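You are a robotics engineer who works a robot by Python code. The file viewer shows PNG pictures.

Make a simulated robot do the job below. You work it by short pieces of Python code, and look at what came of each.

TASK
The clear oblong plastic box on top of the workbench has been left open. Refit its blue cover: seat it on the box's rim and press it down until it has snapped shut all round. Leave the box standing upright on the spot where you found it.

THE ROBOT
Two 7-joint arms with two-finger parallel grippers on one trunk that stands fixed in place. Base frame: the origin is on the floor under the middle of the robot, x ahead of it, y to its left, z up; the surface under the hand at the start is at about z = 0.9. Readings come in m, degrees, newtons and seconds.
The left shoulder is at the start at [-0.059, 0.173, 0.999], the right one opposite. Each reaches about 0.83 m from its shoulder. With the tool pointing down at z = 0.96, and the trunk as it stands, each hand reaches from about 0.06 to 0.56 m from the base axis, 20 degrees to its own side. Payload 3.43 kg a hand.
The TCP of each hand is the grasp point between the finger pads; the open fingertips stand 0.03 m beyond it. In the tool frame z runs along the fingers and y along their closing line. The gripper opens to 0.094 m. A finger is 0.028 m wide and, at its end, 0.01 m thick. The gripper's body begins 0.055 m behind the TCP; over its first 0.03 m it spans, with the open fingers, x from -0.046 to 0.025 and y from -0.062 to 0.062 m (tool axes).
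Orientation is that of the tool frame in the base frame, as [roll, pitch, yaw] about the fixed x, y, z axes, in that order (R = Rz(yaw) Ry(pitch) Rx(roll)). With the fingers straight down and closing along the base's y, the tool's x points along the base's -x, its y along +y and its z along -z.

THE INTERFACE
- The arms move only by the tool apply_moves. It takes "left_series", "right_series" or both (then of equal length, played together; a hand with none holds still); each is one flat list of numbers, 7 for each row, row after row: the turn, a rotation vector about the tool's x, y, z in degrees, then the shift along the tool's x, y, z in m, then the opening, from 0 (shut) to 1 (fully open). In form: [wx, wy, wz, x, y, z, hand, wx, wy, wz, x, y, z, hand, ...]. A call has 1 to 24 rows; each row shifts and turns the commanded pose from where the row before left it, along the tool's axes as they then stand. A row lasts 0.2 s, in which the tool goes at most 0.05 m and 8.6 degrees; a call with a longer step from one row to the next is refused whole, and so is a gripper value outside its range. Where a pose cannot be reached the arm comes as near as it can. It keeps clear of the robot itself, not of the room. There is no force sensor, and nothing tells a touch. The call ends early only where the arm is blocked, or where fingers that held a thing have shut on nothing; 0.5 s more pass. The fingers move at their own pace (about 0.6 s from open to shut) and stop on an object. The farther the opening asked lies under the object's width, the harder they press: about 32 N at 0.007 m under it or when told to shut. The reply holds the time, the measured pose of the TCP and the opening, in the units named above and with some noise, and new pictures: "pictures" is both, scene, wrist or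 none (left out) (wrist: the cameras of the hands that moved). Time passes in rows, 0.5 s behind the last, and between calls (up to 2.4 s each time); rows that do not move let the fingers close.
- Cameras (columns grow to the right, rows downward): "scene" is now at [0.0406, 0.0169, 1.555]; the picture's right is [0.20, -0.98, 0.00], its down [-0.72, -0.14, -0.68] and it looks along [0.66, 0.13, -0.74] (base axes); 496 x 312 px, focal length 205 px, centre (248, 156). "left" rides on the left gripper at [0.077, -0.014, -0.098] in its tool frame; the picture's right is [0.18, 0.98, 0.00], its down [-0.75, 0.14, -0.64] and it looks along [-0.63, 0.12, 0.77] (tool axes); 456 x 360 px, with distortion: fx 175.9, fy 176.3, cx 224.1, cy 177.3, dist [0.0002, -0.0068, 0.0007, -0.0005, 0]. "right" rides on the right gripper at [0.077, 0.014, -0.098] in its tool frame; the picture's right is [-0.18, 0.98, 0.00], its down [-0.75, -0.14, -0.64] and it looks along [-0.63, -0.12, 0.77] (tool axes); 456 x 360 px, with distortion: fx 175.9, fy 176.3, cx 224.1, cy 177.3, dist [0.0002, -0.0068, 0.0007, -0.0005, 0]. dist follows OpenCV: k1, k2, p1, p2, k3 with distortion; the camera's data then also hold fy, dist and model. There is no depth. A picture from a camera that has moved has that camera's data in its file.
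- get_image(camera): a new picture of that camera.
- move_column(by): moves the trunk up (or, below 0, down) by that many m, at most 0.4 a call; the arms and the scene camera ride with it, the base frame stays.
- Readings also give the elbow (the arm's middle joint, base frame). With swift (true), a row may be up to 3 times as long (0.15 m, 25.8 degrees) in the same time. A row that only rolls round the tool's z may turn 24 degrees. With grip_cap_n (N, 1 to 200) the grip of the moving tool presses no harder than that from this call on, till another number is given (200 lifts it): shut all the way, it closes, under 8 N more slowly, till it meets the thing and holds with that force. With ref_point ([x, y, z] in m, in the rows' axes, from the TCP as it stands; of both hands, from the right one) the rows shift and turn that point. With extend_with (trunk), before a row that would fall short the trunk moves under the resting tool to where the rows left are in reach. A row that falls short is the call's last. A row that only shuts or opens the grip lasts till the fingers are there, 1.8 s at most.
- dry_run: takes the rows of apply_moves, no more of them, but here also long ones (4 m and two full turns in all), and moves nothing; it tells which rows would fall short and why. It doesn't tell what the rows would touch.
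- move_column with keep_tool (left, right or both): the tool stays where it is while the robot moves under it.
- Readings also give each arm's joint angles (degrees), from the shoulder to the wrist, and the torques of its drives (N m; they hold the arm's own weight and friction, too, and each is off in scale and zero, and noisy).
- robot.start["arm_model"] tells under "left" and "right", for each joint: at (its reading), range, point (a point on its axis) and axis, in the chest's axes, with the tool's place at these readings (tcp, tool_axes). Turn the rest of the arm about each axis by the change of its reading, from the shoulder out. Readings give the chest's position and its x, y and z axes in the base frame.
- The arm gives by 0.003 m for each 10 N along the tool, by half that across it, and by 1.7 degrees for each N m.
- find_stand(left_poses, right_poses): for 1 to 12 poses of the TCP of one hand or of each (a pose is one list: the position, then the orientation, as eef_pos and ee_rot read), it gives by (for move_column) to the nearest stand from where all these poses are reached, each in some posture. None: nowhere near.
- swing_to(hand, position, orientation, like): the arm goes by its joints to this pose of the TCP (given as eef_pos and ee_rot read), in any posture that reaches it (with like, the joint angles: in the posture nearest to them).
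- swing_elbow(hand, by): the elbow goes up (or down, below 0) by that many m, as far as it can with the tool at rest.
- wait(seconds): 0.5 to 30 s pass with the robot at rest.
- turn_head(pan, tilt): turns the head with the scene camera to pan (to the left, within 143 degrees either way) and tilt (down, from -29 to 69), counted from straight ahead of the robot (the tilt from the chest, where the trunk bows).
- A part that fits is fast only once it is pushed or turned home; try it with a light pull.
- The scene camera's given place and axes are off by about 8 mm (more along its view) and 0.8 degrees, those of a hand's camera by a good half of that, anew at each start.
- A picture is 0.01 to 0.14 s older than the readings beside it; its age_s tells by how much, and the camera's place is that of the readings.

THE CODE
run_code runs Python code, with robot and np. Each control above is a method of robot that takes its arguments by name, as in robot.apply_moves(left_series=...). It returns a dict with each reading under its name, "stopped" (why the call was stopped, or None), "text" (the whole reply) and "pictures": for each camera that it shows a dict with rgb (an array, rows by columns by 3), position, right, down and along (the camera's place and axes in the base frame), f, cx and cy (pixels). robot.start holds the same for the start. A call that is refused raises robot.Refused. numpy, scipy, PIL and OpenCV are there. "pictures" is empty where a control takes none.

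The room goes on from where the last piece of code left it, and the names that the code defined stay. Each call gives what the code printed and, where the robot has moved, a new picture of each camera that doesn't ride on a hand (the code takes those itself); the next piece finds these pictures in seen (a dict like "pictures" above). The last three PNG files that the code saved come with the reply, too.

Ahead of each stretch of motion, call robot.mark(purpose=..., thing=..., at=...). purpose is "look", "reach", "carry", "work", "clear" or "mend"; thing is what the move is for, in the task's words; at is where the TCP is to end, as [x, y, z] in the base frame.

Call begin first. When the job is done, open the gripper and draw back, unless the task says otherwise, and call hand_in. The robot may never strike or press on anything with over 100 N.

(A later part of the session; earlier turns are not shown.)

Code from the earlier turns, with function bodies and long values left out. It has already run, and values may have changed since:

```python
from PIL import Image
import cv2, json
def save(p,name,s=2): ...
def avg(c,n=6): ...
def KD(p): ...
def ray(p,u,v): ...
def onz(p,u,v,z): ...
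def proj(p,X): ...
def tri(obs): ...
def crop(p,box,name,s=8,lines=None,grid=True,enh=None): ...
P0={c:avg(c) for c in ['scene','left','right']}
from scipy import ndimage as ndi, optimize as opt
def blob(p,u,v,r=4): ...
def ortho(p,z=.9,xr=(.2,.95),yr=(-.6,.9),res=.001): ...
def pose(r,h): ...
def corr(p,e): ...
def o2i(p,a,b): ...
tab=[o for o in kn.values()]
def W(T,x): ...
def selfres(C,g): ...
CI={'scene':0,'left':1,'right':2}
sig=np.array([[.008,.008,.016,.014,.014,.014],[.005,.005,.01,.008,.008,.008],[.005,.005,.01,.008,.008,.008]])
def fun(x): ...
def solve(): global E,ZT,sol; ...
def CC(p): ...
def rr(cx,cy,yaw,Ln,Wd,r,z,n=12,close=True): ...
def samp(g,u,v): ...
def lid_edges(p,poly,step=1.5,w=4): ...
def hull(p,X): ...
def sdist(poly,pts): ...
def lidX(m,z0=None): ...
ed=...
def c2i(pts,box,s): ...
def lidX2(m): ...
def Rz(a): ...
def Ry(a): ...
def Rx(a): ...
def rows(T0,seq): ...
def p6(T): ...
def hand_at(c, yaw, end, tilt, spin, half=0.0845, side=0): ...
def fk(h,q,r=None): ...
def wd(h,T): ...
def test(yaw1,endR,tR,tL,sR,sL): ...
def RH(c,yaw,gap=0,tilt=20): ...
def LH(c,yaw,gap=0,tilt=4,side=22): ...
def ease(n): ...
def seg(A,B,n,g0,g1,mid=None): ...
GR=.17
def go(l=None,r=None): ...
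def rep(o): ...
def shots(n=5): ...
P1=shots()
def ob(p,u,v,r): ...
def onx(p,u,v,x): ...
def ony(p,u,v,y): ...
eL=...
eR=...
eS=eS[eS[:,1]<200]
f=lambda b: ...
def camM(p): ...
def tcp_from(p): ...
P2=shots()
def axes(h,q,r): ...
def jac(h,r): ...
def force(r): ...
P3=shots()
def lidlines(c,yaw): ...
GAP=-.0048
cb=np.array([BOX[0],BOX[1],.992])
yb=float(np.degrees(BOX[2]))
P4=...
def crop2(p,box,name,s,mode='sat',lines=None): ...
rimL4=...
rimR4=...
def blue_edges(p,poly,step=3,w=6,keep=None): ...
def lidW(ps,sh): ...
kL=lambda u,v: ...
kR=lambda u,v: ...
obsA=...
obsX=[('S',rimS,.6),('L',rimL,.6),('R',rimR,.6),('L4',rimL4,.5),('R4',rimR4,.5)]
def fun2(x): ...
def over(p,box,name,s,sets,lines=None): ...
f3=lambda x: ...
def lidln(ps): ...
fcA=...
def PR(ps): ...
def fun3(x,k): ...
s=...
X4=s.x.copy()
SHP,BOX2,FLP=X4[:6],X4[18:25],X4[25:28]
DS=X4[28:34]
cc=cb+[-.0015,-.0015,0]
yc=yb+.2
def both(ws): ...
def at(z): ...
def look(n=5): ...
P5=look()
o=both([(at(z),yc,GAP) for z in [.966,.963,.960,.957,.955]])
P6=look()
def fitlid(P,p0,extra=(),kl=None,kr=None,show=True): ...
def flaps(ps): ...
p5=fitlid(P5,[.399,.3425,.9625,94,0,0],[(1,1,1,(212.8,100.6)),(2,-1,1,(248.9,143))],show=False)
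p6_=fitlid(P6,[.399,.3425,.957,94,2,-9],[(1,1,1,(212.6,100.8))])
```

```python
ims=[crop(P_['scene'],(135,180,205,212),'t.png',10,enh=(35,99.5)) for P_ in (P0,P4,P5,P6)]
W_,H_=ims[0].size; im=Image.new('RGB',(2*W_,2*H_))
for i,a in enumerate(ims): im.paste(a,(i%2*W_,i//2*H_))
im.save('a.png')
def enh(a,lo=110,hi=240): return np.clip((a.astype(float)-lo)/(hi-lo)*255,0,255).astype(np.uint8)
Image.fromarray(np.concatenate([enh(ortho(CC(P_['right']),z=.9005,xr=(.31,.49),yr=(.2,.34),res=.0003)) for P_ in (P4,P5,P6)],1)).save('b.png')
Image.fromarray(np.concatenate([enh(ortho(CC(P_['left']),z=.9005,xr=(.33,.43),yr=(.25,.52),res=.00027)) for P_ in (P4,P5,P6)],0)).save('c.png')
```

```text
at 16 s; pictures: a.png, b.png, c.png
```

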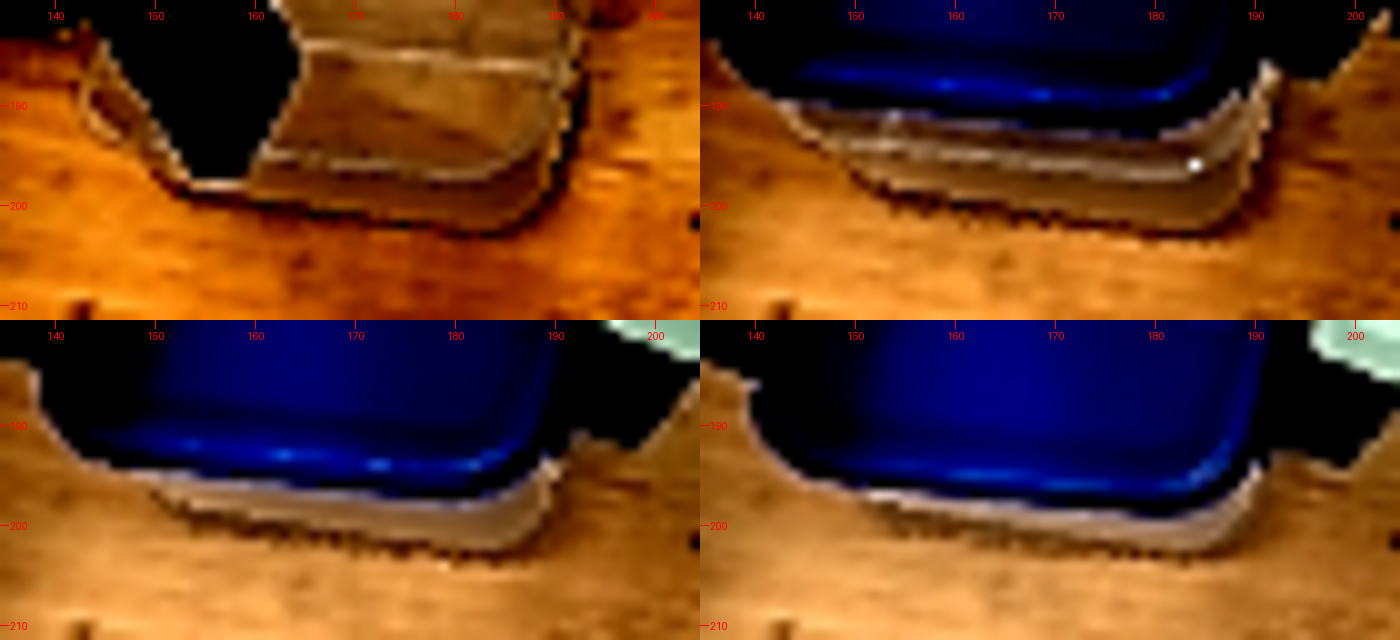

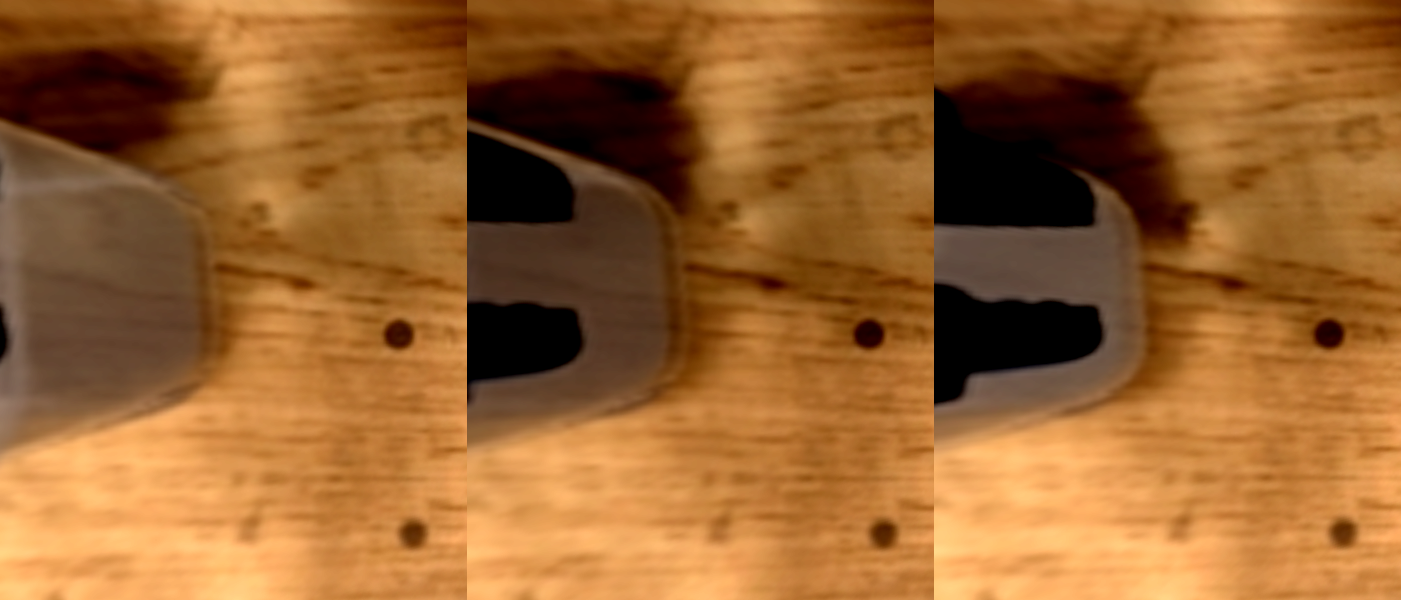

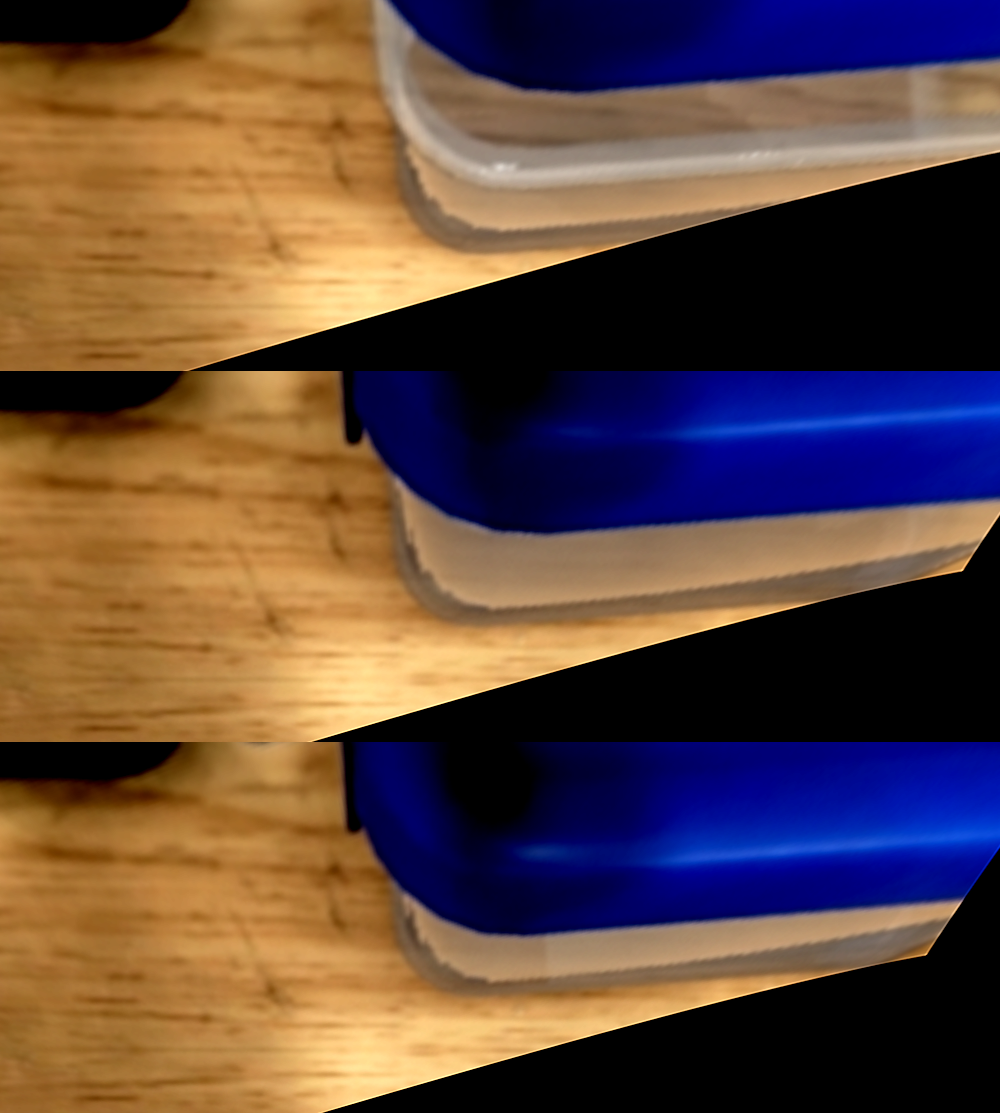

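```python
def hp(p,xr,yr,res=.0005):
    a=ortho(p,z=.9005,xr=xr,yr=yr,res=res).astype(np.float32)
    ratio=a[...,2]/(a[...,0]+1); gr=a[...,1]/(a[...,0]+1)
    ok=(a[...,0]>110)&(ratio<.765)&(ratio>.55)&(gr>.76)
    g=np.log(a.mean(2)+5); g=ndi.gaussian_filter(g,1.6)-ndi.gaussian_filter(g,7)
    return g,ndi.binary_erosion(ok,iterations=10)
def match(pa,pb,xr,yr,res=.0005,h=26,sr=9,thr=.8):
    A,ma=hp(pa,xr,yr);B,mb=hp(pb,xr,yr);out=[]
    for i in range(h+sr,A.shape[0]-h-sr,h+6):
        for j in range(h+sr,A.shape[1]-h-sr,h+10):
            if not(ma[i-h:i+h,j-h:j+h].all() and mb[i-h:i+h,j-h:j+h].all()): continue
            c=cv2.matchTemplate(B[i-h-sr:i+h+sr,j-h-sr:j+h+sr],A[i-h:i+h,j-h:j+h],cv2.TM_CCOEFF_NORMED)
            a,b=np.unravel_index(c.argmax(),c.shape)
            if c[a,b]<thr or not(0<a<2*sr and 0<b<2*sr): continue
            g=np.array([c[a+1,b]-c[a-1,b],c[a,b+1]-c[a,b-1]])/2; hxy=(c[a+1,b+1]+c[a-1,b-1]-c[a+1,b-1]-c[a-1,b+1])/4
            H=-np.array([[c[a+1,b]+c[a-1,b]-2*c[a,b],hxy],[hxy,c[a,b+1]+c[a,b-1]-2*c[a,b]]],float)
            if np.linalg.eigvalsh(H)[0]<=1e-4: continue
            d=np.linalg.solve(H,g)+[a-sr,b-sr]
            Xa=np.array([xr[1]-i*res,yr[1]-j*res,.9005]);Xb=Xa-[d[0]*res,d[1]*res,0]
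            Cv=np.linalg.inv(H)*(1-c[a,b]+.01)/4*res**2+np.eye(2)*.00015**2
            out.append((proj(pa,Xa)[0],proj(pb,Xb)[0],np.linalg.cholesky(np.linalg.inv(Cv)).T))
    return out
VV={}
for i,P_ in enumerate([P0,P1,P2,P3,P4,P5,P6]): VV['L%d'%i]=P_['left']; VV['R%d'%i]=P_['right']
pairs=[('L4','L5'),('L5','L6'),('L4','L6'),('R4','R5'),('R5','R6'),('R4','R6'),('L4','R4'),('L5','R5'),('L6','R6'),('L6','R4'),('L4','L0'),('L4','R0'),('R4','R0'),('R4','L0'),('R4','R1'),('R1','R0'),('R1','R2'),('R2','R3'),('R1','R3'),('L1','L2'),('L2','L3'),('L1','L3'),('L1','R0'),('L0','R0'),('L6','R0'),('L6','R1')]
MT={}
for a,b in pairs:
    MT[a,b]=match(CC(VV[a]),CC(VV[b]),(.292,.62),(-.2,.75),thr=.8 if a[0]==b[0] and '0' not in a+b else .65)
print({k:len(v) for k,v in MT.items()})
```

```text
{('L4', 'L5'): 69, ('L5', 'L6'): 64, ('L4', 'L6'): 60, ('R4', 'R5'): 107, ('R5', 'R6'): 114, ('R4', 'R6'): 105, ('L4', 'R4'): 0, ('L5', 'R5'): 0, ('L6', 'R6'): 0, ('L6', 'R4'): 0, ('L4', 'L0'): 29, ('L4', 'R0'): 0, ('R4', 'R0'): 56, ('R4', 'L0'): 31, ('R4', 'R1'): 20, ('R1', 'R0'): 76, ('R1', 'R2'): 61, ('R2', 'R3'): 49, ('R1', 'R3'): 64, ('L1', 'L2'): 2, ('L2', 'L3'): 9, ('L1', 'L3'): 3, ('L1', 'R0'): 2, ('L0', 'R0'): 76, ('L6', 'R0'): 0, ('L6', 'R1'): 0}
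at 16 s; pictures: none, as the robot has not moved
```

```python
import time
def norm_xy(p,uv):
    K,D=KD(p); xy=cv2.undistortPoints(np.array(uv,float).reshape(-1,1,2),K,D)[:,0]; return np.c_[xy,np.ones(len(xy))]
def plane(p,n,z):
    d=n@np.stack([p['right'],p['down'],p['along']]); return (p['position']+d*((z-p['position'][2])/d[:,2])[:,None])[:,:2]
MM={k:(norm_xy(VV[k[0]],[m_[0] for m_ in v]),norm_xy(VV[k[1]],[m_[1] for m_ in v]),np.array([m_[2] for m_ in v])) for k,v in MT.items() if v}
# knots in the new views
KX=sol.x[29:29+2*len(tab)].reshape(-1,2)
tab2=[list(t) for t in tab]
for n,ks in [('R2',[0,1,4]),('R3',[0,1,4]),('L2',[7,11]),('L3',[7,11]),('R4',[0,1,3,5]),('R5',[0,1,3]),('R6',[0,1,3]),('L4',[5]),('L5',[5]),('L6',[5])]:
    for k in ks:
        u,v=proj(CC(VV[n]),[*KX[k],ZT])[0]; r_=7 if k!=5 or n[0]=='L' else 3
        if k==3: r_=4
        if 10<u<445 and 10<v<300:
            q=ob(VV[n],u,v,r_); print(n,k,np.round([u,v],1),np.round(np.array(q[1:])-[u,v],1),end=' | ')
            if np.hypot(q[1]-u,q[2]-v)<3: tab2[k].append(q)
vn=list(VV); vid={id(VV[n]):i for i,n in enumerate(vn)}
def mk(x):
    E_=x[:18].reshape(3,6);D=x[29:29+6*len(vn)].reshape(-1,6);cache={}
    def C(p,self_=False):
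        k=(id(p),self_)
        if k not in cache:
            q=corr(p,E_[CI[p['cam']]])
            cache[k]=corr(q,D[vid[id(p)]]) if id(p) in vid and not self_ else q
        return cache[k]
    return C,E_,D
def fun4(x):
    C,E_,D=mk(x);zt=x[18];k=29+D.size
    res=[(E_/sig).ravel(),[(zt-.9)/.002],(D/np.array([.0008]*3+[.002]*3)).ravel(),np.array(selfres(lambda p:C(p,True),x[19:29]))]
    for o in tab2:
        X=[x[k],x[k+1],zt];k+=2
        for p,u,v in o: res.append((proj(C(p),X)[0]-[u,v])/.25)
    for (a,b),(na,nb,Wm) in MM.items():
        res.append(np.einsum('nij,nj->ni',Wm,plane(C(VV[a]),na,zt)-plane(C(VV[b]),nb,zt)).ravel())
    return np.concatenate(res)
t=time.time()
s4_=opt.least_squares(fun4,np.r_[sol.x[:29],np.zeros(6*len(vn)),KX.ravel()],x_scale='jac',loss='soft_l1',max_nfev=25)
C4,E4,D4=mk(s4_.x)
print('\n',time.time()-t,np.std(s4_.fun),np.median(abs(s4_.fun[-1000:])),s4_.x[18]);print(np.round((E4-E)*1000,1));print(np.round(D4*1000,1))
crop(P6['left'],(120,35,230,135),'a.png',10,enh=(0,90));crop(P6['right'],(180,130,290,212),'b.png',11,enh=(0,75));crop(P5['right'],(180,130,290,212),'c.png',11,enh=(0,75))
```

```text
R2 0 [345.4 167.1] [-0.4 -0.4] | R2 1 [366.8 133.2] [-1.3  0.1] | R2 4 [ 47.8 184.9] [1.1 0.1] | R3 0 [339.4 158.1] [ 0.4 -0.3] | R3 1 [357.9 123. ] [-0.  0.] | R3 4 [ 53.5 173.5] [0.1 0.4] | L2 7 [346.2 115.2] [-4.8 -0.2] | L2 11 [290.7 199.1] [-2.  -0.7] | L3 7 [336.3 101.2] [-1.1 -1.8] | L3 11 [287.3 187.7] [-0.2 -0.4] | R4 0 [228.5  44.8] [0.3 2.1] | R4 1 [297.6  28.2] [-0.1  2.5] | R4 3 [274.5 149.8] [-0.1  0.3] | R4 5 [257.5 190.1] [-1.5  6.1] | R5 0 [229.3  64.5] [-0.1  0.9] | R5 1 [302.3  48. ] [0.2 1.1] | R5 3 [276.  161.5] [-8.   1.1] | R6 0 [232.1  73.6] [-0.   3.2] | R6 1 [309.5  56.4] [-1.3  4. ] | R6 3 [278.4 167.8] [-6.8 -0.7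] | 
 9.10176944732666 0.44204870491589326 0.2274894319549363 0.9012339352241908
[[ 1.2 -0.3  0.9 -0.8 -3.2 -1. ]
 [-0.2  0.5 -0.5  3.4  3.3 -0.5]
 [-0.3  0.3 -0.4 -0.2  3.1 -0. ]]
[[-0.2  1.   0.8  1.2 -1.1 -0.6]
 [ 0.6 -0.1  0.5  1.2 -0.9 -2.2]
 [-0.8 -0.5 -0.5 -0.4 -0.1 -1.3]
 [ 0.3  0.1 -0.7  0.7 -0.2  0.3]
 [ 1.3  0.1 -1.5 -0.4  1.   0.4]
 [ 0.2 -0.3 -1.6 -1.1  0.   1.5]
 [ 0.2  0.1  0.4  0.5 -0.9  0.3]
 [-0.4 -0.1 -0.2  0.4  0.7  2. ]
 [ 0.9 -0.6  0.6  0.4 -0.6  0.7]
 [ 0.1 -0.3 -0.5  0.3 -0.3 -0.7]
 [-0.2  0.  -0.1 -0.4 -0.3  0.4]
 [-0.  -0.2  0.6 -0.5  0.9  0.7]
 [-0.4  0.6 -0.8  0.4  1.  -0.8]
 [-0.1 -0.5 -2.1 -0.2  0.9 -0.6]]
at 16 s; pictures: a.png, b.png, c.png
```

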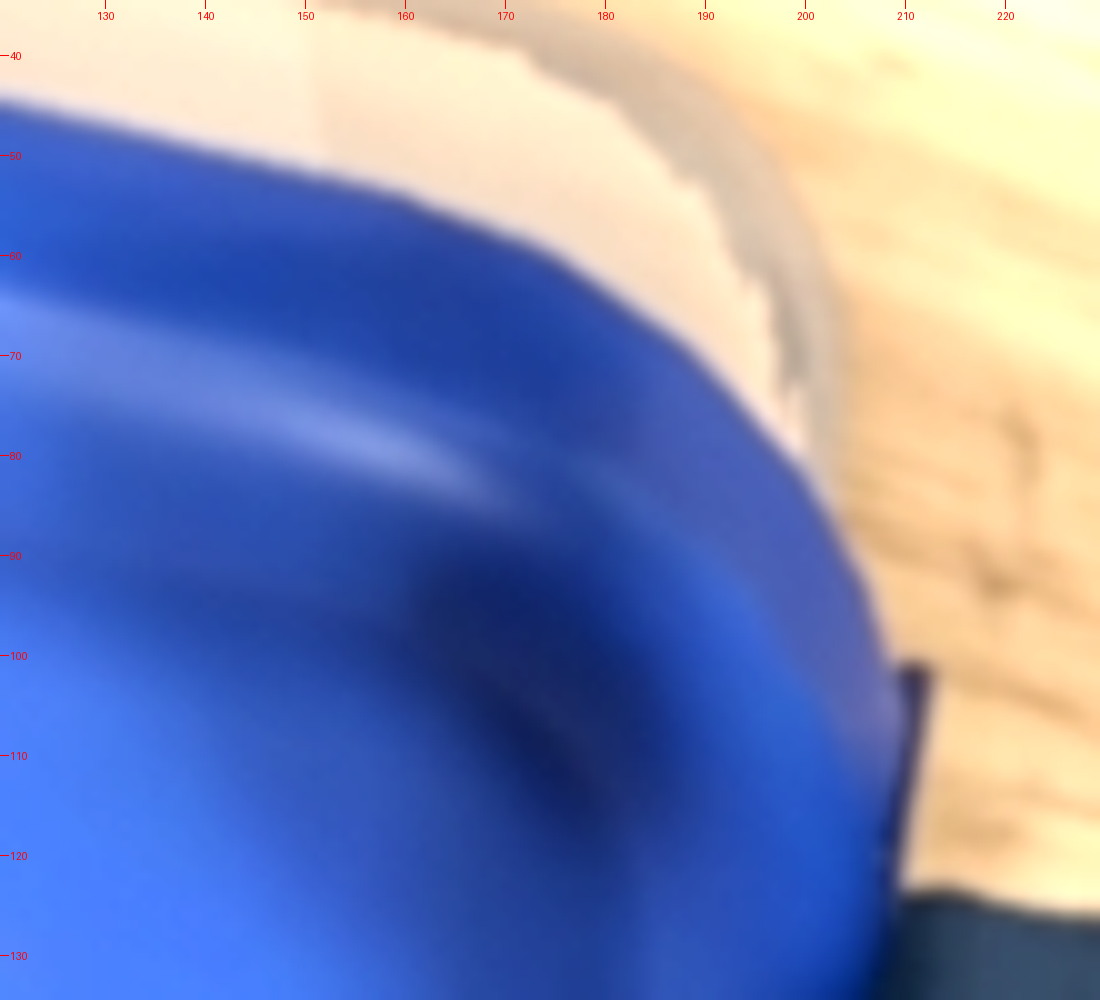

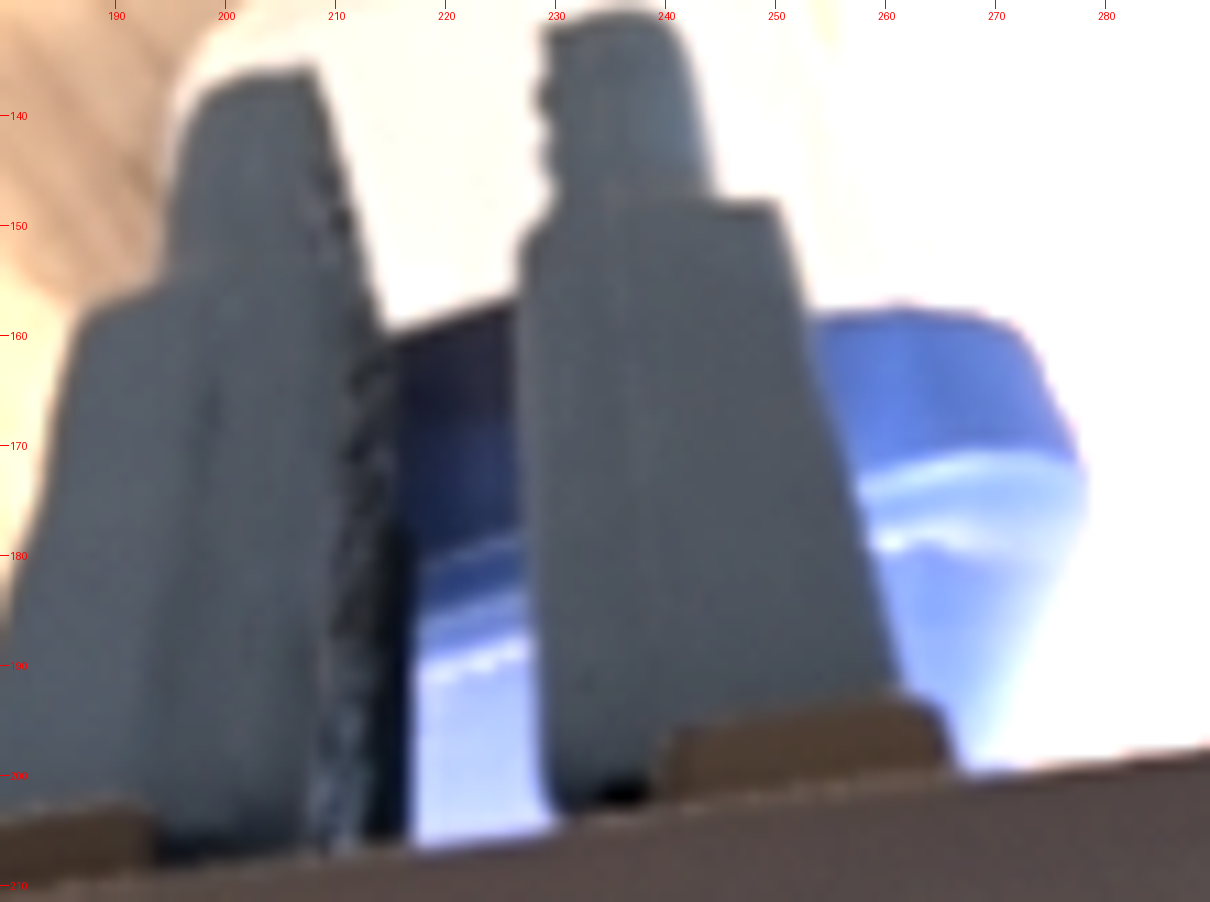

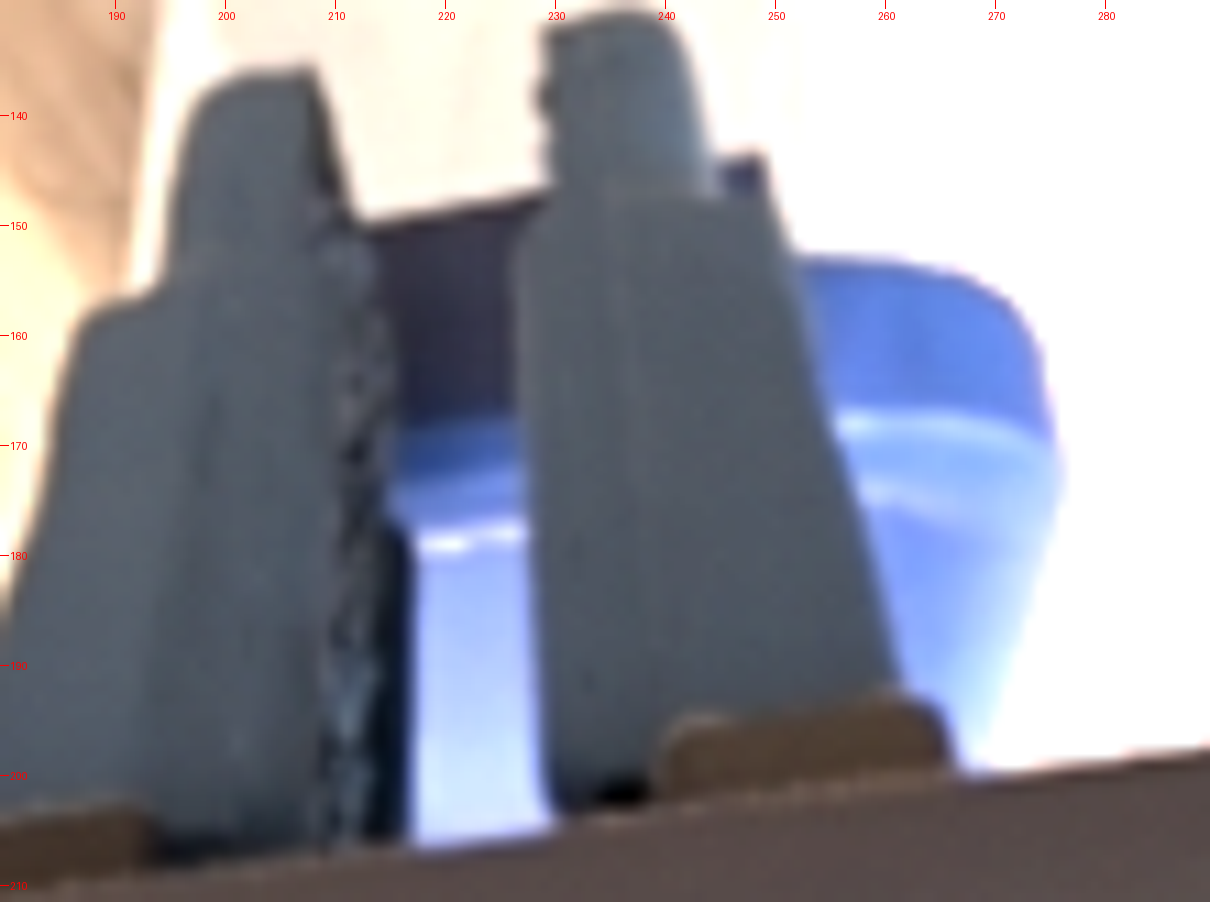

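```python
def lidW(ps,sh):
    Ln,Wd,r,h,fl,tp,fh=sh
    X=[rr(0,0,0,Ln,Wd,r,0,n=7)]
    for a in np.radians([0,30,60,90]):
        d=tp+fl*(1-np.cos(a)); X.append(rr(0,0,0,Ln-2*d,Wd-2*d,r-d,h-fh+fh*np.sin(a),n=7))
    return np.concatenate(X)@PR(ps).T+ps[:3]
sh7=np.r_[SHP[:6],.005]
CV={n:C4(VV[n]) for n in VV}
for i,P_ in [(0,P0),(1,P1),(4,P4),(5,P5),(6,P6)]: CV['S%d'%i]=C4(P_['scene'])
PS0={0:X4[6:12],4:X4[12:18],5:p5,6:p6_}
OB=[(0,'S0',np.r_[ed[0],eS]),(0,'L0',ed[1]),(0,'R0',ed[2]),(0,'L1',eL),(0,'R1',eR),(0,'L2',obsA[5][1]),(0,'R2',obsA[6][1])]
for i in (4,5,6):
    X=lidW(PS0[i],sh7)
    OB+=[(i,'S%d'%i,blue_edges(CV['S%d'%i],hull(CV['S%d'%i],X),2,2.5,keep=lambda u,v:(156<u<187) or (v>186 and u<187))),(i,'L%d'%i,blue_edges(CV['L%d'%i],hull(CV['L%d'%i],X),5,7,keep=lambda u,v:kL(u,v) or (i==6 and v>125 and u<32))),(i,'R%d'%i,blue_edges(CV['R%d'%i],hull(CV['R%d'%i],X),2.5,5,keep=kR))]
FC=[(0,n if len(n)==2 else n+'0',e,sy,uv,s_) for n,e,sy,uv,s_ in fcA]+[(4,'L4',1,1,(212.8,100.3),.3),(4,'R4',-1,1,(248.7,143.1),.3),(5,'L5',1,1,(212.8,100.5),.3),(5,'R5',-1,1,(249,143),.3),(6,'L6',1,1,(212.9,100.8),.3)]
FL_=[(4,'L4',1,[(210.3,121)]),(4,'R4',-1,[(212.5,149.8),(228,146.9)]),(5,'R5',-1,[(213,149.6),(227,147.1)]),(6,'R6',-1,[(215.5,159.5),(226,156.5)]),(6,'L6',1,[(209.7,122)])]
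keys=[0,4,5,6]
def fun5(x,ws=1):
    sh=x[:7];b=x[7:14];fl=x[14:17];bias=dict(zip('SLR',x[17:20]));PSx=dict(zip(keys,x[20:44].reshape(4,6)))
    C=dict(CV)
    for j,c in enumerate('SLR'):
        for i in (4,5,6): C[c+str(i)]=corr(CV[c+str(i)],x[44+6*j:50+6*j])
    for n in ['S0','S1']: C[n]=corr(CV[n],x[44:50])
    XX={k:lidW(PSx[k],sh) for k in keys}
    res=[x[44:]/np.array(([.0004]*3+[.001]*3)*3),PSx[0][4:]/.1,x[17:20]/.3,[(sh[4]-.005)/.003,(sh[6]-.005)/.003,(sh[0]-sh[1]-b[3]+b[4])/.0005,(PSx[0][2]+fl[2]-.9012)/.0005]]
    res+=[(sdist(hull(C[n],XX[k]),e)-bias[n[0]])/(.8*ws if n[0]=='S' else .6) for k,n,e in OB]
    res+=[sdist(proj(C[n if len(n)==2 else n+'0'],rr(*b,n=7)),e)/s for n,e,s in obsX]
    res+=[(proj(C[n],PSx[k][:3]+PR(PSx[k])@(fl*[e,sy,1]))[0]-uv)/s for k,n,e,sy,uv,s in FC]
    for k,n,e,pts in FL_:
        a,b_=proj(C[n],np.array([PSx[k][:3]+PR(PSx[k])@(fl*[e,sy,1]) for sy in(1,-1)])); t=(b_-a)/np.linalg.norm(b_-a)
        res.append((np.array(pts)-a)@[t[1],-t[0]]/.4)
    return np.concatenate(res)
x=np.r_[sh7,BOX2,FLP,0,0,0,np.ravel([PS0[k] for k in keys]),np.zeros(18)]
for ws in [1,4]:
    s=opt.least_squares(fun5,x,args=(ws,),x_scale='jac',loss='soft_l1',max_nfev=25);x=s.x
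    print('shape',np.round(x[:7],4),'box',np.round(x[7:14],4),np.degrees(x[9]),'flap',np.round(x[14:17],4),'bias',np.round(x[17:20],2),np.std(s.fun))
    for k,ps in zip(keys,x[20:44].reshape(4,6)):
        print(k,np.round(ps,4),np.round((Rz(-np.degrees(x[9]))@(ps[:3]-[x[7],x[8],0]))[:2]*1000,1),round(ps[3]-np.degrees(x[9]),2))
    print(np.round(x[44:]*1000,1))
    if ws==1: X5=x.copy()
```

```text
shape [0.1706 0.0966 0.0345 0.0179 0.005  0.0002 0.0034] box [0.3989 0.3432 1.6408 0.1582 0.0845 0.0258 0.958 ] 94.0137401532349 flap [ 0.0836  0.0244 -0.0101] bias [-0.01  0.3   0.27] 1.2421294543741155
0 [ 0.4006  0.0807  0.9099 -0.4317 -0.0982 -0.0089] [-261.9   16.7] -94.45
4 [ 0.4012  0.3456  0.986  92.5977  0.7918 -1.8741] [ 2.2 -2.5] -1.42
5 [ 0.399   0.3447  0.9623 92.3537  0.9351 -1.6366] [ 1.5 -0.2] -1.66
6 [  0.3992   0.3446   0.9583  92.5425   1.3908 -11.8631] [ 1.4 -0.4] -1.47
[ 0.2 -0.   0.1  0.4  1.1  0.2  0.6  1.5 -0.3 -0.1  2.8 -0.8  0.  -0.4  0.5  0.5 -0.8  0.1]
shape [0.1705 0.0965 0.0346 0.0177 0.0044 0.0004 0.0029] box [0.3988 0.3431 1.6403 0.1582 0.0846 0.026  0.9581] 93.98052764339556 flap [ 0.0836  0.0243 -0.0102] bias [0.   0.35 0.33] 1.2217592820191323
0 [ 0.4006  0.0807  0.9099 -0.4865 -0.0672 -0.0199] [-261.9   16.4] -94.47
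4 [ 0.4011  0.3455  0.986  92.4373  0.8866 -1.973 ] [ 2.2 -2.5] -1.54
5 [ 0.3989  0.3446  0.9623 92.1679  1.0658 -1.7794] [ 1.5 -0.3] -1.81
6 [  0.3991   0.3445   0.9583  92.4083   1.4532 -11.9421] [ 1.4 -0.4] -1.57
[ 0.1 -0.1  0.   0.6  0.8  0.2  0.7  1.5 -0.3 -0.2  1.  -0.6  0.2 -0.4  0.4  0.5 -0.6  0.1]
at 16 s; pictures: none, as the robot has not moved
```

```python
x=X5
PSx=dict(zip(keys,x[20:44].reshape(4,6)))
for k,n,e in OB:
    c=CV[n] if n[1] not in '456' else corr(CV[n],x[44+6*'SLR'.index(n[0]):][:6])
    if n in('L4','R4','L6','L1'): print(n,[(int(u),int(v),round(float(d),1)) for (u,v),d in zip(e,sdist(hull(c,lidW(PSx[k],x[:7])),e))][::2])
b=x[7:14]
def tobox(X): return np.round((Rz(-np.degrees(b[2]))@(X-[b[0],b[1],0]))[:2]*1000,1)
e=[o_[2] for o_ in OB if o_[1]=='L4'][0]; e=e[e[:,1]<100]; e=e[np.argsort(e[:,0])]
print([tuple(map(float,tobox(onz(CV['L4'],u,v,.986)))) for u,v in e[::2]])
print([tuple(map(float,tobox(onz(CV['L4'],u,v,.958)))) for u,v in rimL4])
print([tuple(map(float,tobox(onz(CV['R4'],u,v,.958)))) for u,v in rimR4])
print(tobox(onz(CV['L4'],212.8,100.3,.977)),tobox(onz(CV['R4'],248.7,143.1,.978)))
```

```text
L1 [(122, 130, -1.1), (156, 139, 0.1), (179, 139, 0.3), (142, 14, -1.8), (170, 29, -0.3), (188, 49, -0.3), (83, 123, 0.5), (6, 94, -0.1)]
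L4 [(183, 177, 1.0), (173, 177, 0.2), (163, 176, -0.2), (153, 174, -0.5), (75, 160, 0.4), (65, 158, 0.4), (55, 156, 0.4), (45, 154, 0.7), (35, 152, 0.7), (9, 27, 0.0), (19, 28, 0.3), (29, 30, 0.7), (38, 32, 0.7), (48, 34, 0.7), (58, 36, 0.8), (68, 38, 0.7), (78, 40, 0.8), (87, 43, 0.6), (97, 45, 0.4), (107, 47, 0.4), (117, 49, 0.2), (126, 52, -0.1), (136, 54, -0.3), (146, 56, -0.5), (156, 59, -0.4), (165, 62, -0.1), (174, 66, 0.3), (183, 72, 0.5), (191, 78, 0.3), (198, 86, 0.4), (203, 94, 0.2)]
R4 [(256, 152, 0.1), (261, 152, 0.4), (266, 153, 0.4), (270, 156, 0.4), (273, 160, 0.4), (275, 165, 0.4), (276, 169, 0.5), (276, 174, 0.1), (275, 179, -0.0), (274, 184, 0.5), (272, 189, 0.7), (271, 194, 1.1)]
L6 [(6, 20, -0.3), (16, 22, 0.1), (26, 24, 0.3), (36, 26, 0.5), (46, 28, 0.6), (55, 30, 0.6), (65, 32, 0.7), (75, 34, 0.9), (85, 36, 0.7), (95, 38, 0.7), (104, 41, 0.4), (114, 43, 0.3), (124, 45, 0.0), (134, 47, -0.1), (143, 50, -0.4), (153, 52, -0.5), (163, 55, -0.3), (172, 59, 0.1), (181, 64, 0.4), (189, 70, 0.3), (196, 78, 0.4), (202, 87, 0.1), (207, 96, -0.3), (176, 185, 0.4), (167, 185, -0.0), (157, 184, -0.2), (147, 182, -0.1), (68, 172, 4.0), (59, 167, 0.2), (49, 165, 0.3), (39, 164, 0.2), (29, 162, 0.4), (18, 167, 8.1), (10, 157, 0.6)]
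[(-16.7, 46.1), (-11.7, 46.1), (-6.9, 46.2), (-2.2, 46.2), (2.4, 46.2), (7.1, 46.3), (11.7, 46.4), (16.2, 46.4), (20.8, 46.4), (25.4, 46.5), (30.0, 46.5), (34.6, 46.6), (39.2, 46.6), (43.9, 46.7), (48.5, 46.7), (53.2, 46.7), (57.8, 46.5), (62.5, 45.9), (66.7, 44.4), (71.0, 42.4), (74.9, 39.5), (78.7, 35.6)]
[(-24.0, 41.7), (-4.9, 41.9), (13.9, 42.2), (32.9, 42.7), (47.3, 43.2), (58.0, 42.4), (64.9, 39.4), (71.2, 34.5), (75.8, 28.0), (77.5, 22.4)]
[(-78.2, -11.3), (-78.1, -2.1), (-76.8, 24.8), (-74.2, 31.4), (-67.6, 37.7), (-57.0, 41.8), (-42.3, 42.7), (-29.7, 43.0), (-61.6, -40.9), (-69.3, -36.5), (-74.9, -31.0)]
[85.3 23.6] [-82.8  22.8]
at 16 s; pictures: none, as the robot has not moved
```

```python
from scipy.spatial import ConvexHull
_u={}
def und(p,e):
    k=id(e)
    if k not in _u:
        K,D=KD(p); _u[k]=(e,cv2.undistortPointsIter(np.array(e,float).reshape(-1,1,2),K,D,None,K,(cv2.TERM_CRITERIA_COUNT,50,0))[:,0] if hasattr(cv2,'undistortPointsIter') else cv2.undistortPoints(np.array(e,float).reshape(-1,1,2),K,D,P=K)[:,0])
    return _u[k][1]
def pin(p,X):
    X=X-p['position'];z=X@p['along']; return np.c_[p['f']*(X@p['right'])/z+p['cx'],p.get('fy',p['f'])*(X@p['down'])/z+p['cy']]
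def hullU(p,X):
    uv=pin(p,X);h=uv[ConvexHull(uv).vertices];return np.r_[h,h[:1]]
OB=[(k,n,e[~((e[:,1]>125)&(((e[:,0]>11)&(e[:,0]<26))|((e[:,0]>63)&(e[:,0]<80))))] if n=='L6' else e) for k,n,e in OB]
def fun5(x,ws=1):
    sh=x[:7];b=x[7:14];fl=x[14:17];bias=dict(zip('SLR',x[17:20]));PSx=dict(zip(keys,x[20:44].reshape(4,6)))
    C=dict(CV)
    for j,c in enumerate('SLR'):
        for i in (4,5,6): C[c+str(i)]=corr(CV[c+str(i)],x[44+6*j:50+6*j])
    for n in ['S0','S1']: C[n]=corr(CV[n],x[44:50])
    XX={k:lidW(PSx[k],sh) for k in keys}
    res=[x[44:]/np.array(([.0004]*3+[.001]*3)*3),PSx[0][4:]/.1,x[17:20]/.3,[(sh[4]-.005)/.003,(sh[6]-.005)/.003,(sh[0]-sh[1]-b[3]+b[4])/.0005,(PSx[0][2]+fl[2]-.9012)/.0005]]
    res+=[(sdist(hullU(C[n],XX[k]),und(C[n],e))-bias[n[0]])/(.8*ws if n[0]=='S' else .6) for k,n,e in OB]
    for n,e,s in obsX:
        c=C[n if len(n)==2 else n+'0']; res.append(sdist(pin(c,rr(*b,n=7)),und(c,e))/s)
    res+=[(proj(C[n],PSx[k][:3]+PR(PSx[k])@(fl*[e,sy,1]))[0]-uv)/s for k,n,e,sy,uv,s in FC]
    for k,n,e,pts in FL_:
        a,b_=proj(C[n],np.array([PSx[k][:3]+PR(PSx[k])@(fl*[e,sy,1]) for sy in(1,-1)])); t=(b_-a)/np.linalg.norm(b_-a)
        res.append((np.array(pts)-a)@[t[1],-t[0]]/.4)
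    return np.concatenate(res)
x=X5.copy();x[:3]=[.168,.096,.03]
for ws in [4,1]:
    s=opt.least_squares(fun5,x,args=(ws,),x_scale='jac',loss='cauchy',max_nfev=30);x=s.x
    print('shape',np.round(x[:7],4),'box',np.round(x[7:14],4),np.degrees(x[9]),'flap',np.round(x[14:17],4),'bias',np.round(x[17:20],2),np.median(abs(s.fun)),(abs(s.fun)>2).sum())
    for k,ps in zip(keys,x[20:44].reshape(4,6)):
        print(k,np.round(ps,4),np.round((Rz(-np.degrees(x[9]))@(ps[:3]-[x[7],x[8],0]))[:2]*1000,1),round(ps[3]-np.degrees(x[9]),2))
    print(np.round(x[44:]*1000,1))
X5=x.copy()
```

```text
shape [ 0.1677  0.0946  0.0287  0.0169  0.0086 -0.0003  0.0036] box [0.3982 0.343  1.648  0.1572 0.0842 0.0245 0.9587] 94.42544918638539 flap [ 0.0843  0.0239 -0.0098] bias [0.11 0.22 0.24] 0.1325692814195788 13
0 [ 0.4002  0.0809  0.9117 -0.0728 -0.0009  0.0188] [-261.5   18.3] -94.5
4 [ 0.3992  0.3446  0.9878 94.2275  0.4541 -0.8354] [ 1.5 -1.1] -0.2
5 [ 0.3969  0.3439  0.9642 94.2058  0.3387 -0.3301] [1.  1.3] -0.22
6 [  0.3974   0.3436   0.9598  94.2045   1.0254 -10.1768] [0.6 0.8] -0.22
[ 0.1 -0.1  0.   0.5  0.4  0.1  0.2  0.   0.1  0.1  0.1  0.1  0.3  0.1  0.1 -0.1  0.2 -0.2]
shape [ 0.1676  0.0948  0.0288  0.0166  0.0073 -0.0002  0.0032] box [0.3984 0.343  1.6476 0.1569 0.0842 0.0244 0.9586] 94.39985751321244 flap [ 0.0843  0.024  -0.0097] bias [0.16 0.17 0.19] 0.17939916894832458 14
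0 [ 0.4001  0.0808  0.9117 -0.0699 -0.0056  0.019 ] [-261.5   18.4] -94.47
4 [ 0.3995  0.3445  0.9878 94.2049  0.4913 -0.8987] [ 1.5 -1.3] -0.19
5 [ 0.3973  0.3438  0.9642 94.1457  0.4336 -0.4621] [0.9 1. ] -0.25
6 [  0.3977   0.3435   0.9598  94.1646   1.0802 -10.2602] [0.5 0.6] -0.24
[ 0.1 -0.  -0.   0.1  0.3 -0.6  0.1  0.2  0.1  0.   0.  -0.   0.1  0.1  0.1 -0.1  0.1 -0.2]
at 16 s; pictures: none, as the robot has not moved
```

```python
SHP,BOX2,FLP,BIAS=X5[:7],X5[7:14],X5[14:17],X5[17:20]
REF={c:corr(CV[c+'5'],X5[44+6*j:50+6*j]) for j,c in enumerate('SLR')}
E=E4
def reg(p):
    if p['cam']=='scene': return corr(CC(p),X5[44:50])
    ref=REF[p['cam'][0].upper()]; q=CC(p)
    mt=match(ref,q,(.292,.62),(0,.75),thr=.75)
    if len(mt)<8: print('few matches',len(mt)); return q
    na,nb,Wm=norm_xy(ref,[m_[0] for m_ in mt]),norm_xy(q,[m_[1] for m_ in mt]),np.array([m_[2] for m_ in mt])
    f=lambda d:np.r_[d/np.array([.001]*3+[.002]*3),np.einsum('nij,nj->ni',Wm,plane(ref,na,.9012)-plane(corr(q,d),nb,.9012)).ravel()]
    return corr(q,opt.least_squares(f,np.zeros(6),x_scale=.001,loss='soft_l1').x)
def dens(X,n=8): return np.concatenate([np.linspace(a,b,n,endpoint=False) for a,b in zip(X[:-1],X[1:])]+[X[-1:]])
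def hullD(p,X):
    h=dens(hullU(p,X),12);K,D=KD(p);n=np.c_[(h[:,0]-K[0,2])/K[0,0],(h[:,1]-K[1,2])/K[1,1],np.ones(len(h))]
    uv=cv2.projectPoints(n,np.zeros(3),np.zeros(3),K,D)[0][:,0]; far=(n[:,:2]**2).sum(1)>3; uv[far]=h[far]; return uv
def fitlid(P,p0,kl=None,kr=None,ks=None,boxes=None):
    Cs=[reg(P[c]) for c in ['scene','left','right']]; ps=np.array(p0,float)
    kk=[ks or (lambda u,v:(156<u<187) or (v>186 and u<187)),kl or kL,kr or kR]
    for it in range(4):
        ee=[blue_edges(c,hullD(c,lidW(ps,SHP)),st,w if it<2 else min(w,4),keep=k) for c,st,w,k in zip(Cs,[2,5,2.5],[2.5,10,6],kk)]
        f=lambda x:np.concatenate([(sdist(hullU(c,lidW(x,SHP)),und(c,e))-b)/s for c,e,s,b in zip(Cs,ee,[.8,.6,.6],BIAS) if len(e)])
        s=opt.least_squares(f,ps,x_scale='jac',loss='soft_l1' if it<2 else 'cauchy'); ps=s.x
    rel=Rz(-np.degrees(BOX2[2]))@(ps[:3]-[BOX2[0],BOX2[1],0])
    print('lid',np.round(ps,4),'rel (left,near) mm',np.round(rel[:2]*1000,1),'yaw',round(ps[3]-np.degrees(BOX2[2]),2),'med',np.median(abs(s.fun)).round(2),(abs(s.fun)>2).sum(),[len(e) for e in ee])
    X=lidW(ps,SHP).reshape(5,-1,3)
    ln=[(dens(X[0]),(255,0,0))]+flaps(ps)+[(dens(rr(*BOX2)),(255,255,0))]
    for c,e,bx,sc,nm in zip(Cs,ee,boxes or [(120,150,215,215),(0,0,280,200),(165,90,300,215)],[12,5,8],['c.png','a.png','b.png']):
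        over(c,bx,nm,sc,[(e,(255,0,255))] if len(e) else [],ln)
    return ps
def two(ws): # dx,dy,zl,zr,gap
    return go([LH([cc[0]+dx,cc[1]+dy,zl],yc,g)+(0,) for dx,dy,zl,zr,g in ws],[RH([cc[0]+dx,cc[1]+dy,zr],yc,g,28)+(GR,) for dx,dy,zl,zr,g in ws])
yc+=.2
robot.mark(purpose='mend',thing='blue cover',at=[float(v) for v in RH([cc[0]+.002,cc[1]-.0005,.955],yc,GAP,28)[0]])
o=two([(0,0,.958,.9555,GAP),(.0003,0,.9605,.956,GAP),(.0012,-.0003,.9605,.956,GAP),(.002,-.0005,.9605,.955,GAP)]); force(o)
P7=shots(); p7=fitlid(P7,X5[38:44]+[.002,0,.001,0,0,0])
```

```text
stopped None t 16.9 chest [-0.0897, -0.0, 1.0039]
left [0.3814 0.4368 0.9846] err mm [-2.5  3.6 -0.2] deg [0.74 0.22 0.47] open 0.0002 
   q [49.5, 8.4, 25.1, 90.8, -6.9, 46.5, -22.9] tq [-6.81, -12.61, 6.49, -3.66, 1.48, 0.42, 0.1]
right [0.4077 0.2327 0.9757] err mm [-0.9 -3.7  0.4] deg [-0.9  -0.06 -0.32] open 0.0152 
   q [-30.0, 57.0, 23.9, 51.0, -20.2, 66.3, -48.1] tq [-10.92, -15.2, 6.19, -4.6, 1.64, -1.55, 0.16]
left pushes with [ 0.9 -8.3  0.6] resid [-0.12  0.3   0.22 -0.31 -0.02  0.02  0.1 ]
right pushes with [-0.2 10.6 -1.4] resid [ 0.79  0.39 -0.44 -0.51  0.08  0.01  0.01]
lid [  0.3988   0.3431   0.9589  94.4093   0.06   -10.0644] rel (left,near) mm [ 0.1 -0.4] yaw 0.01 med 0.13 2 [42, 62, 24]
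at 17 s; pictures: scene, c.png, a.png, b.png
```

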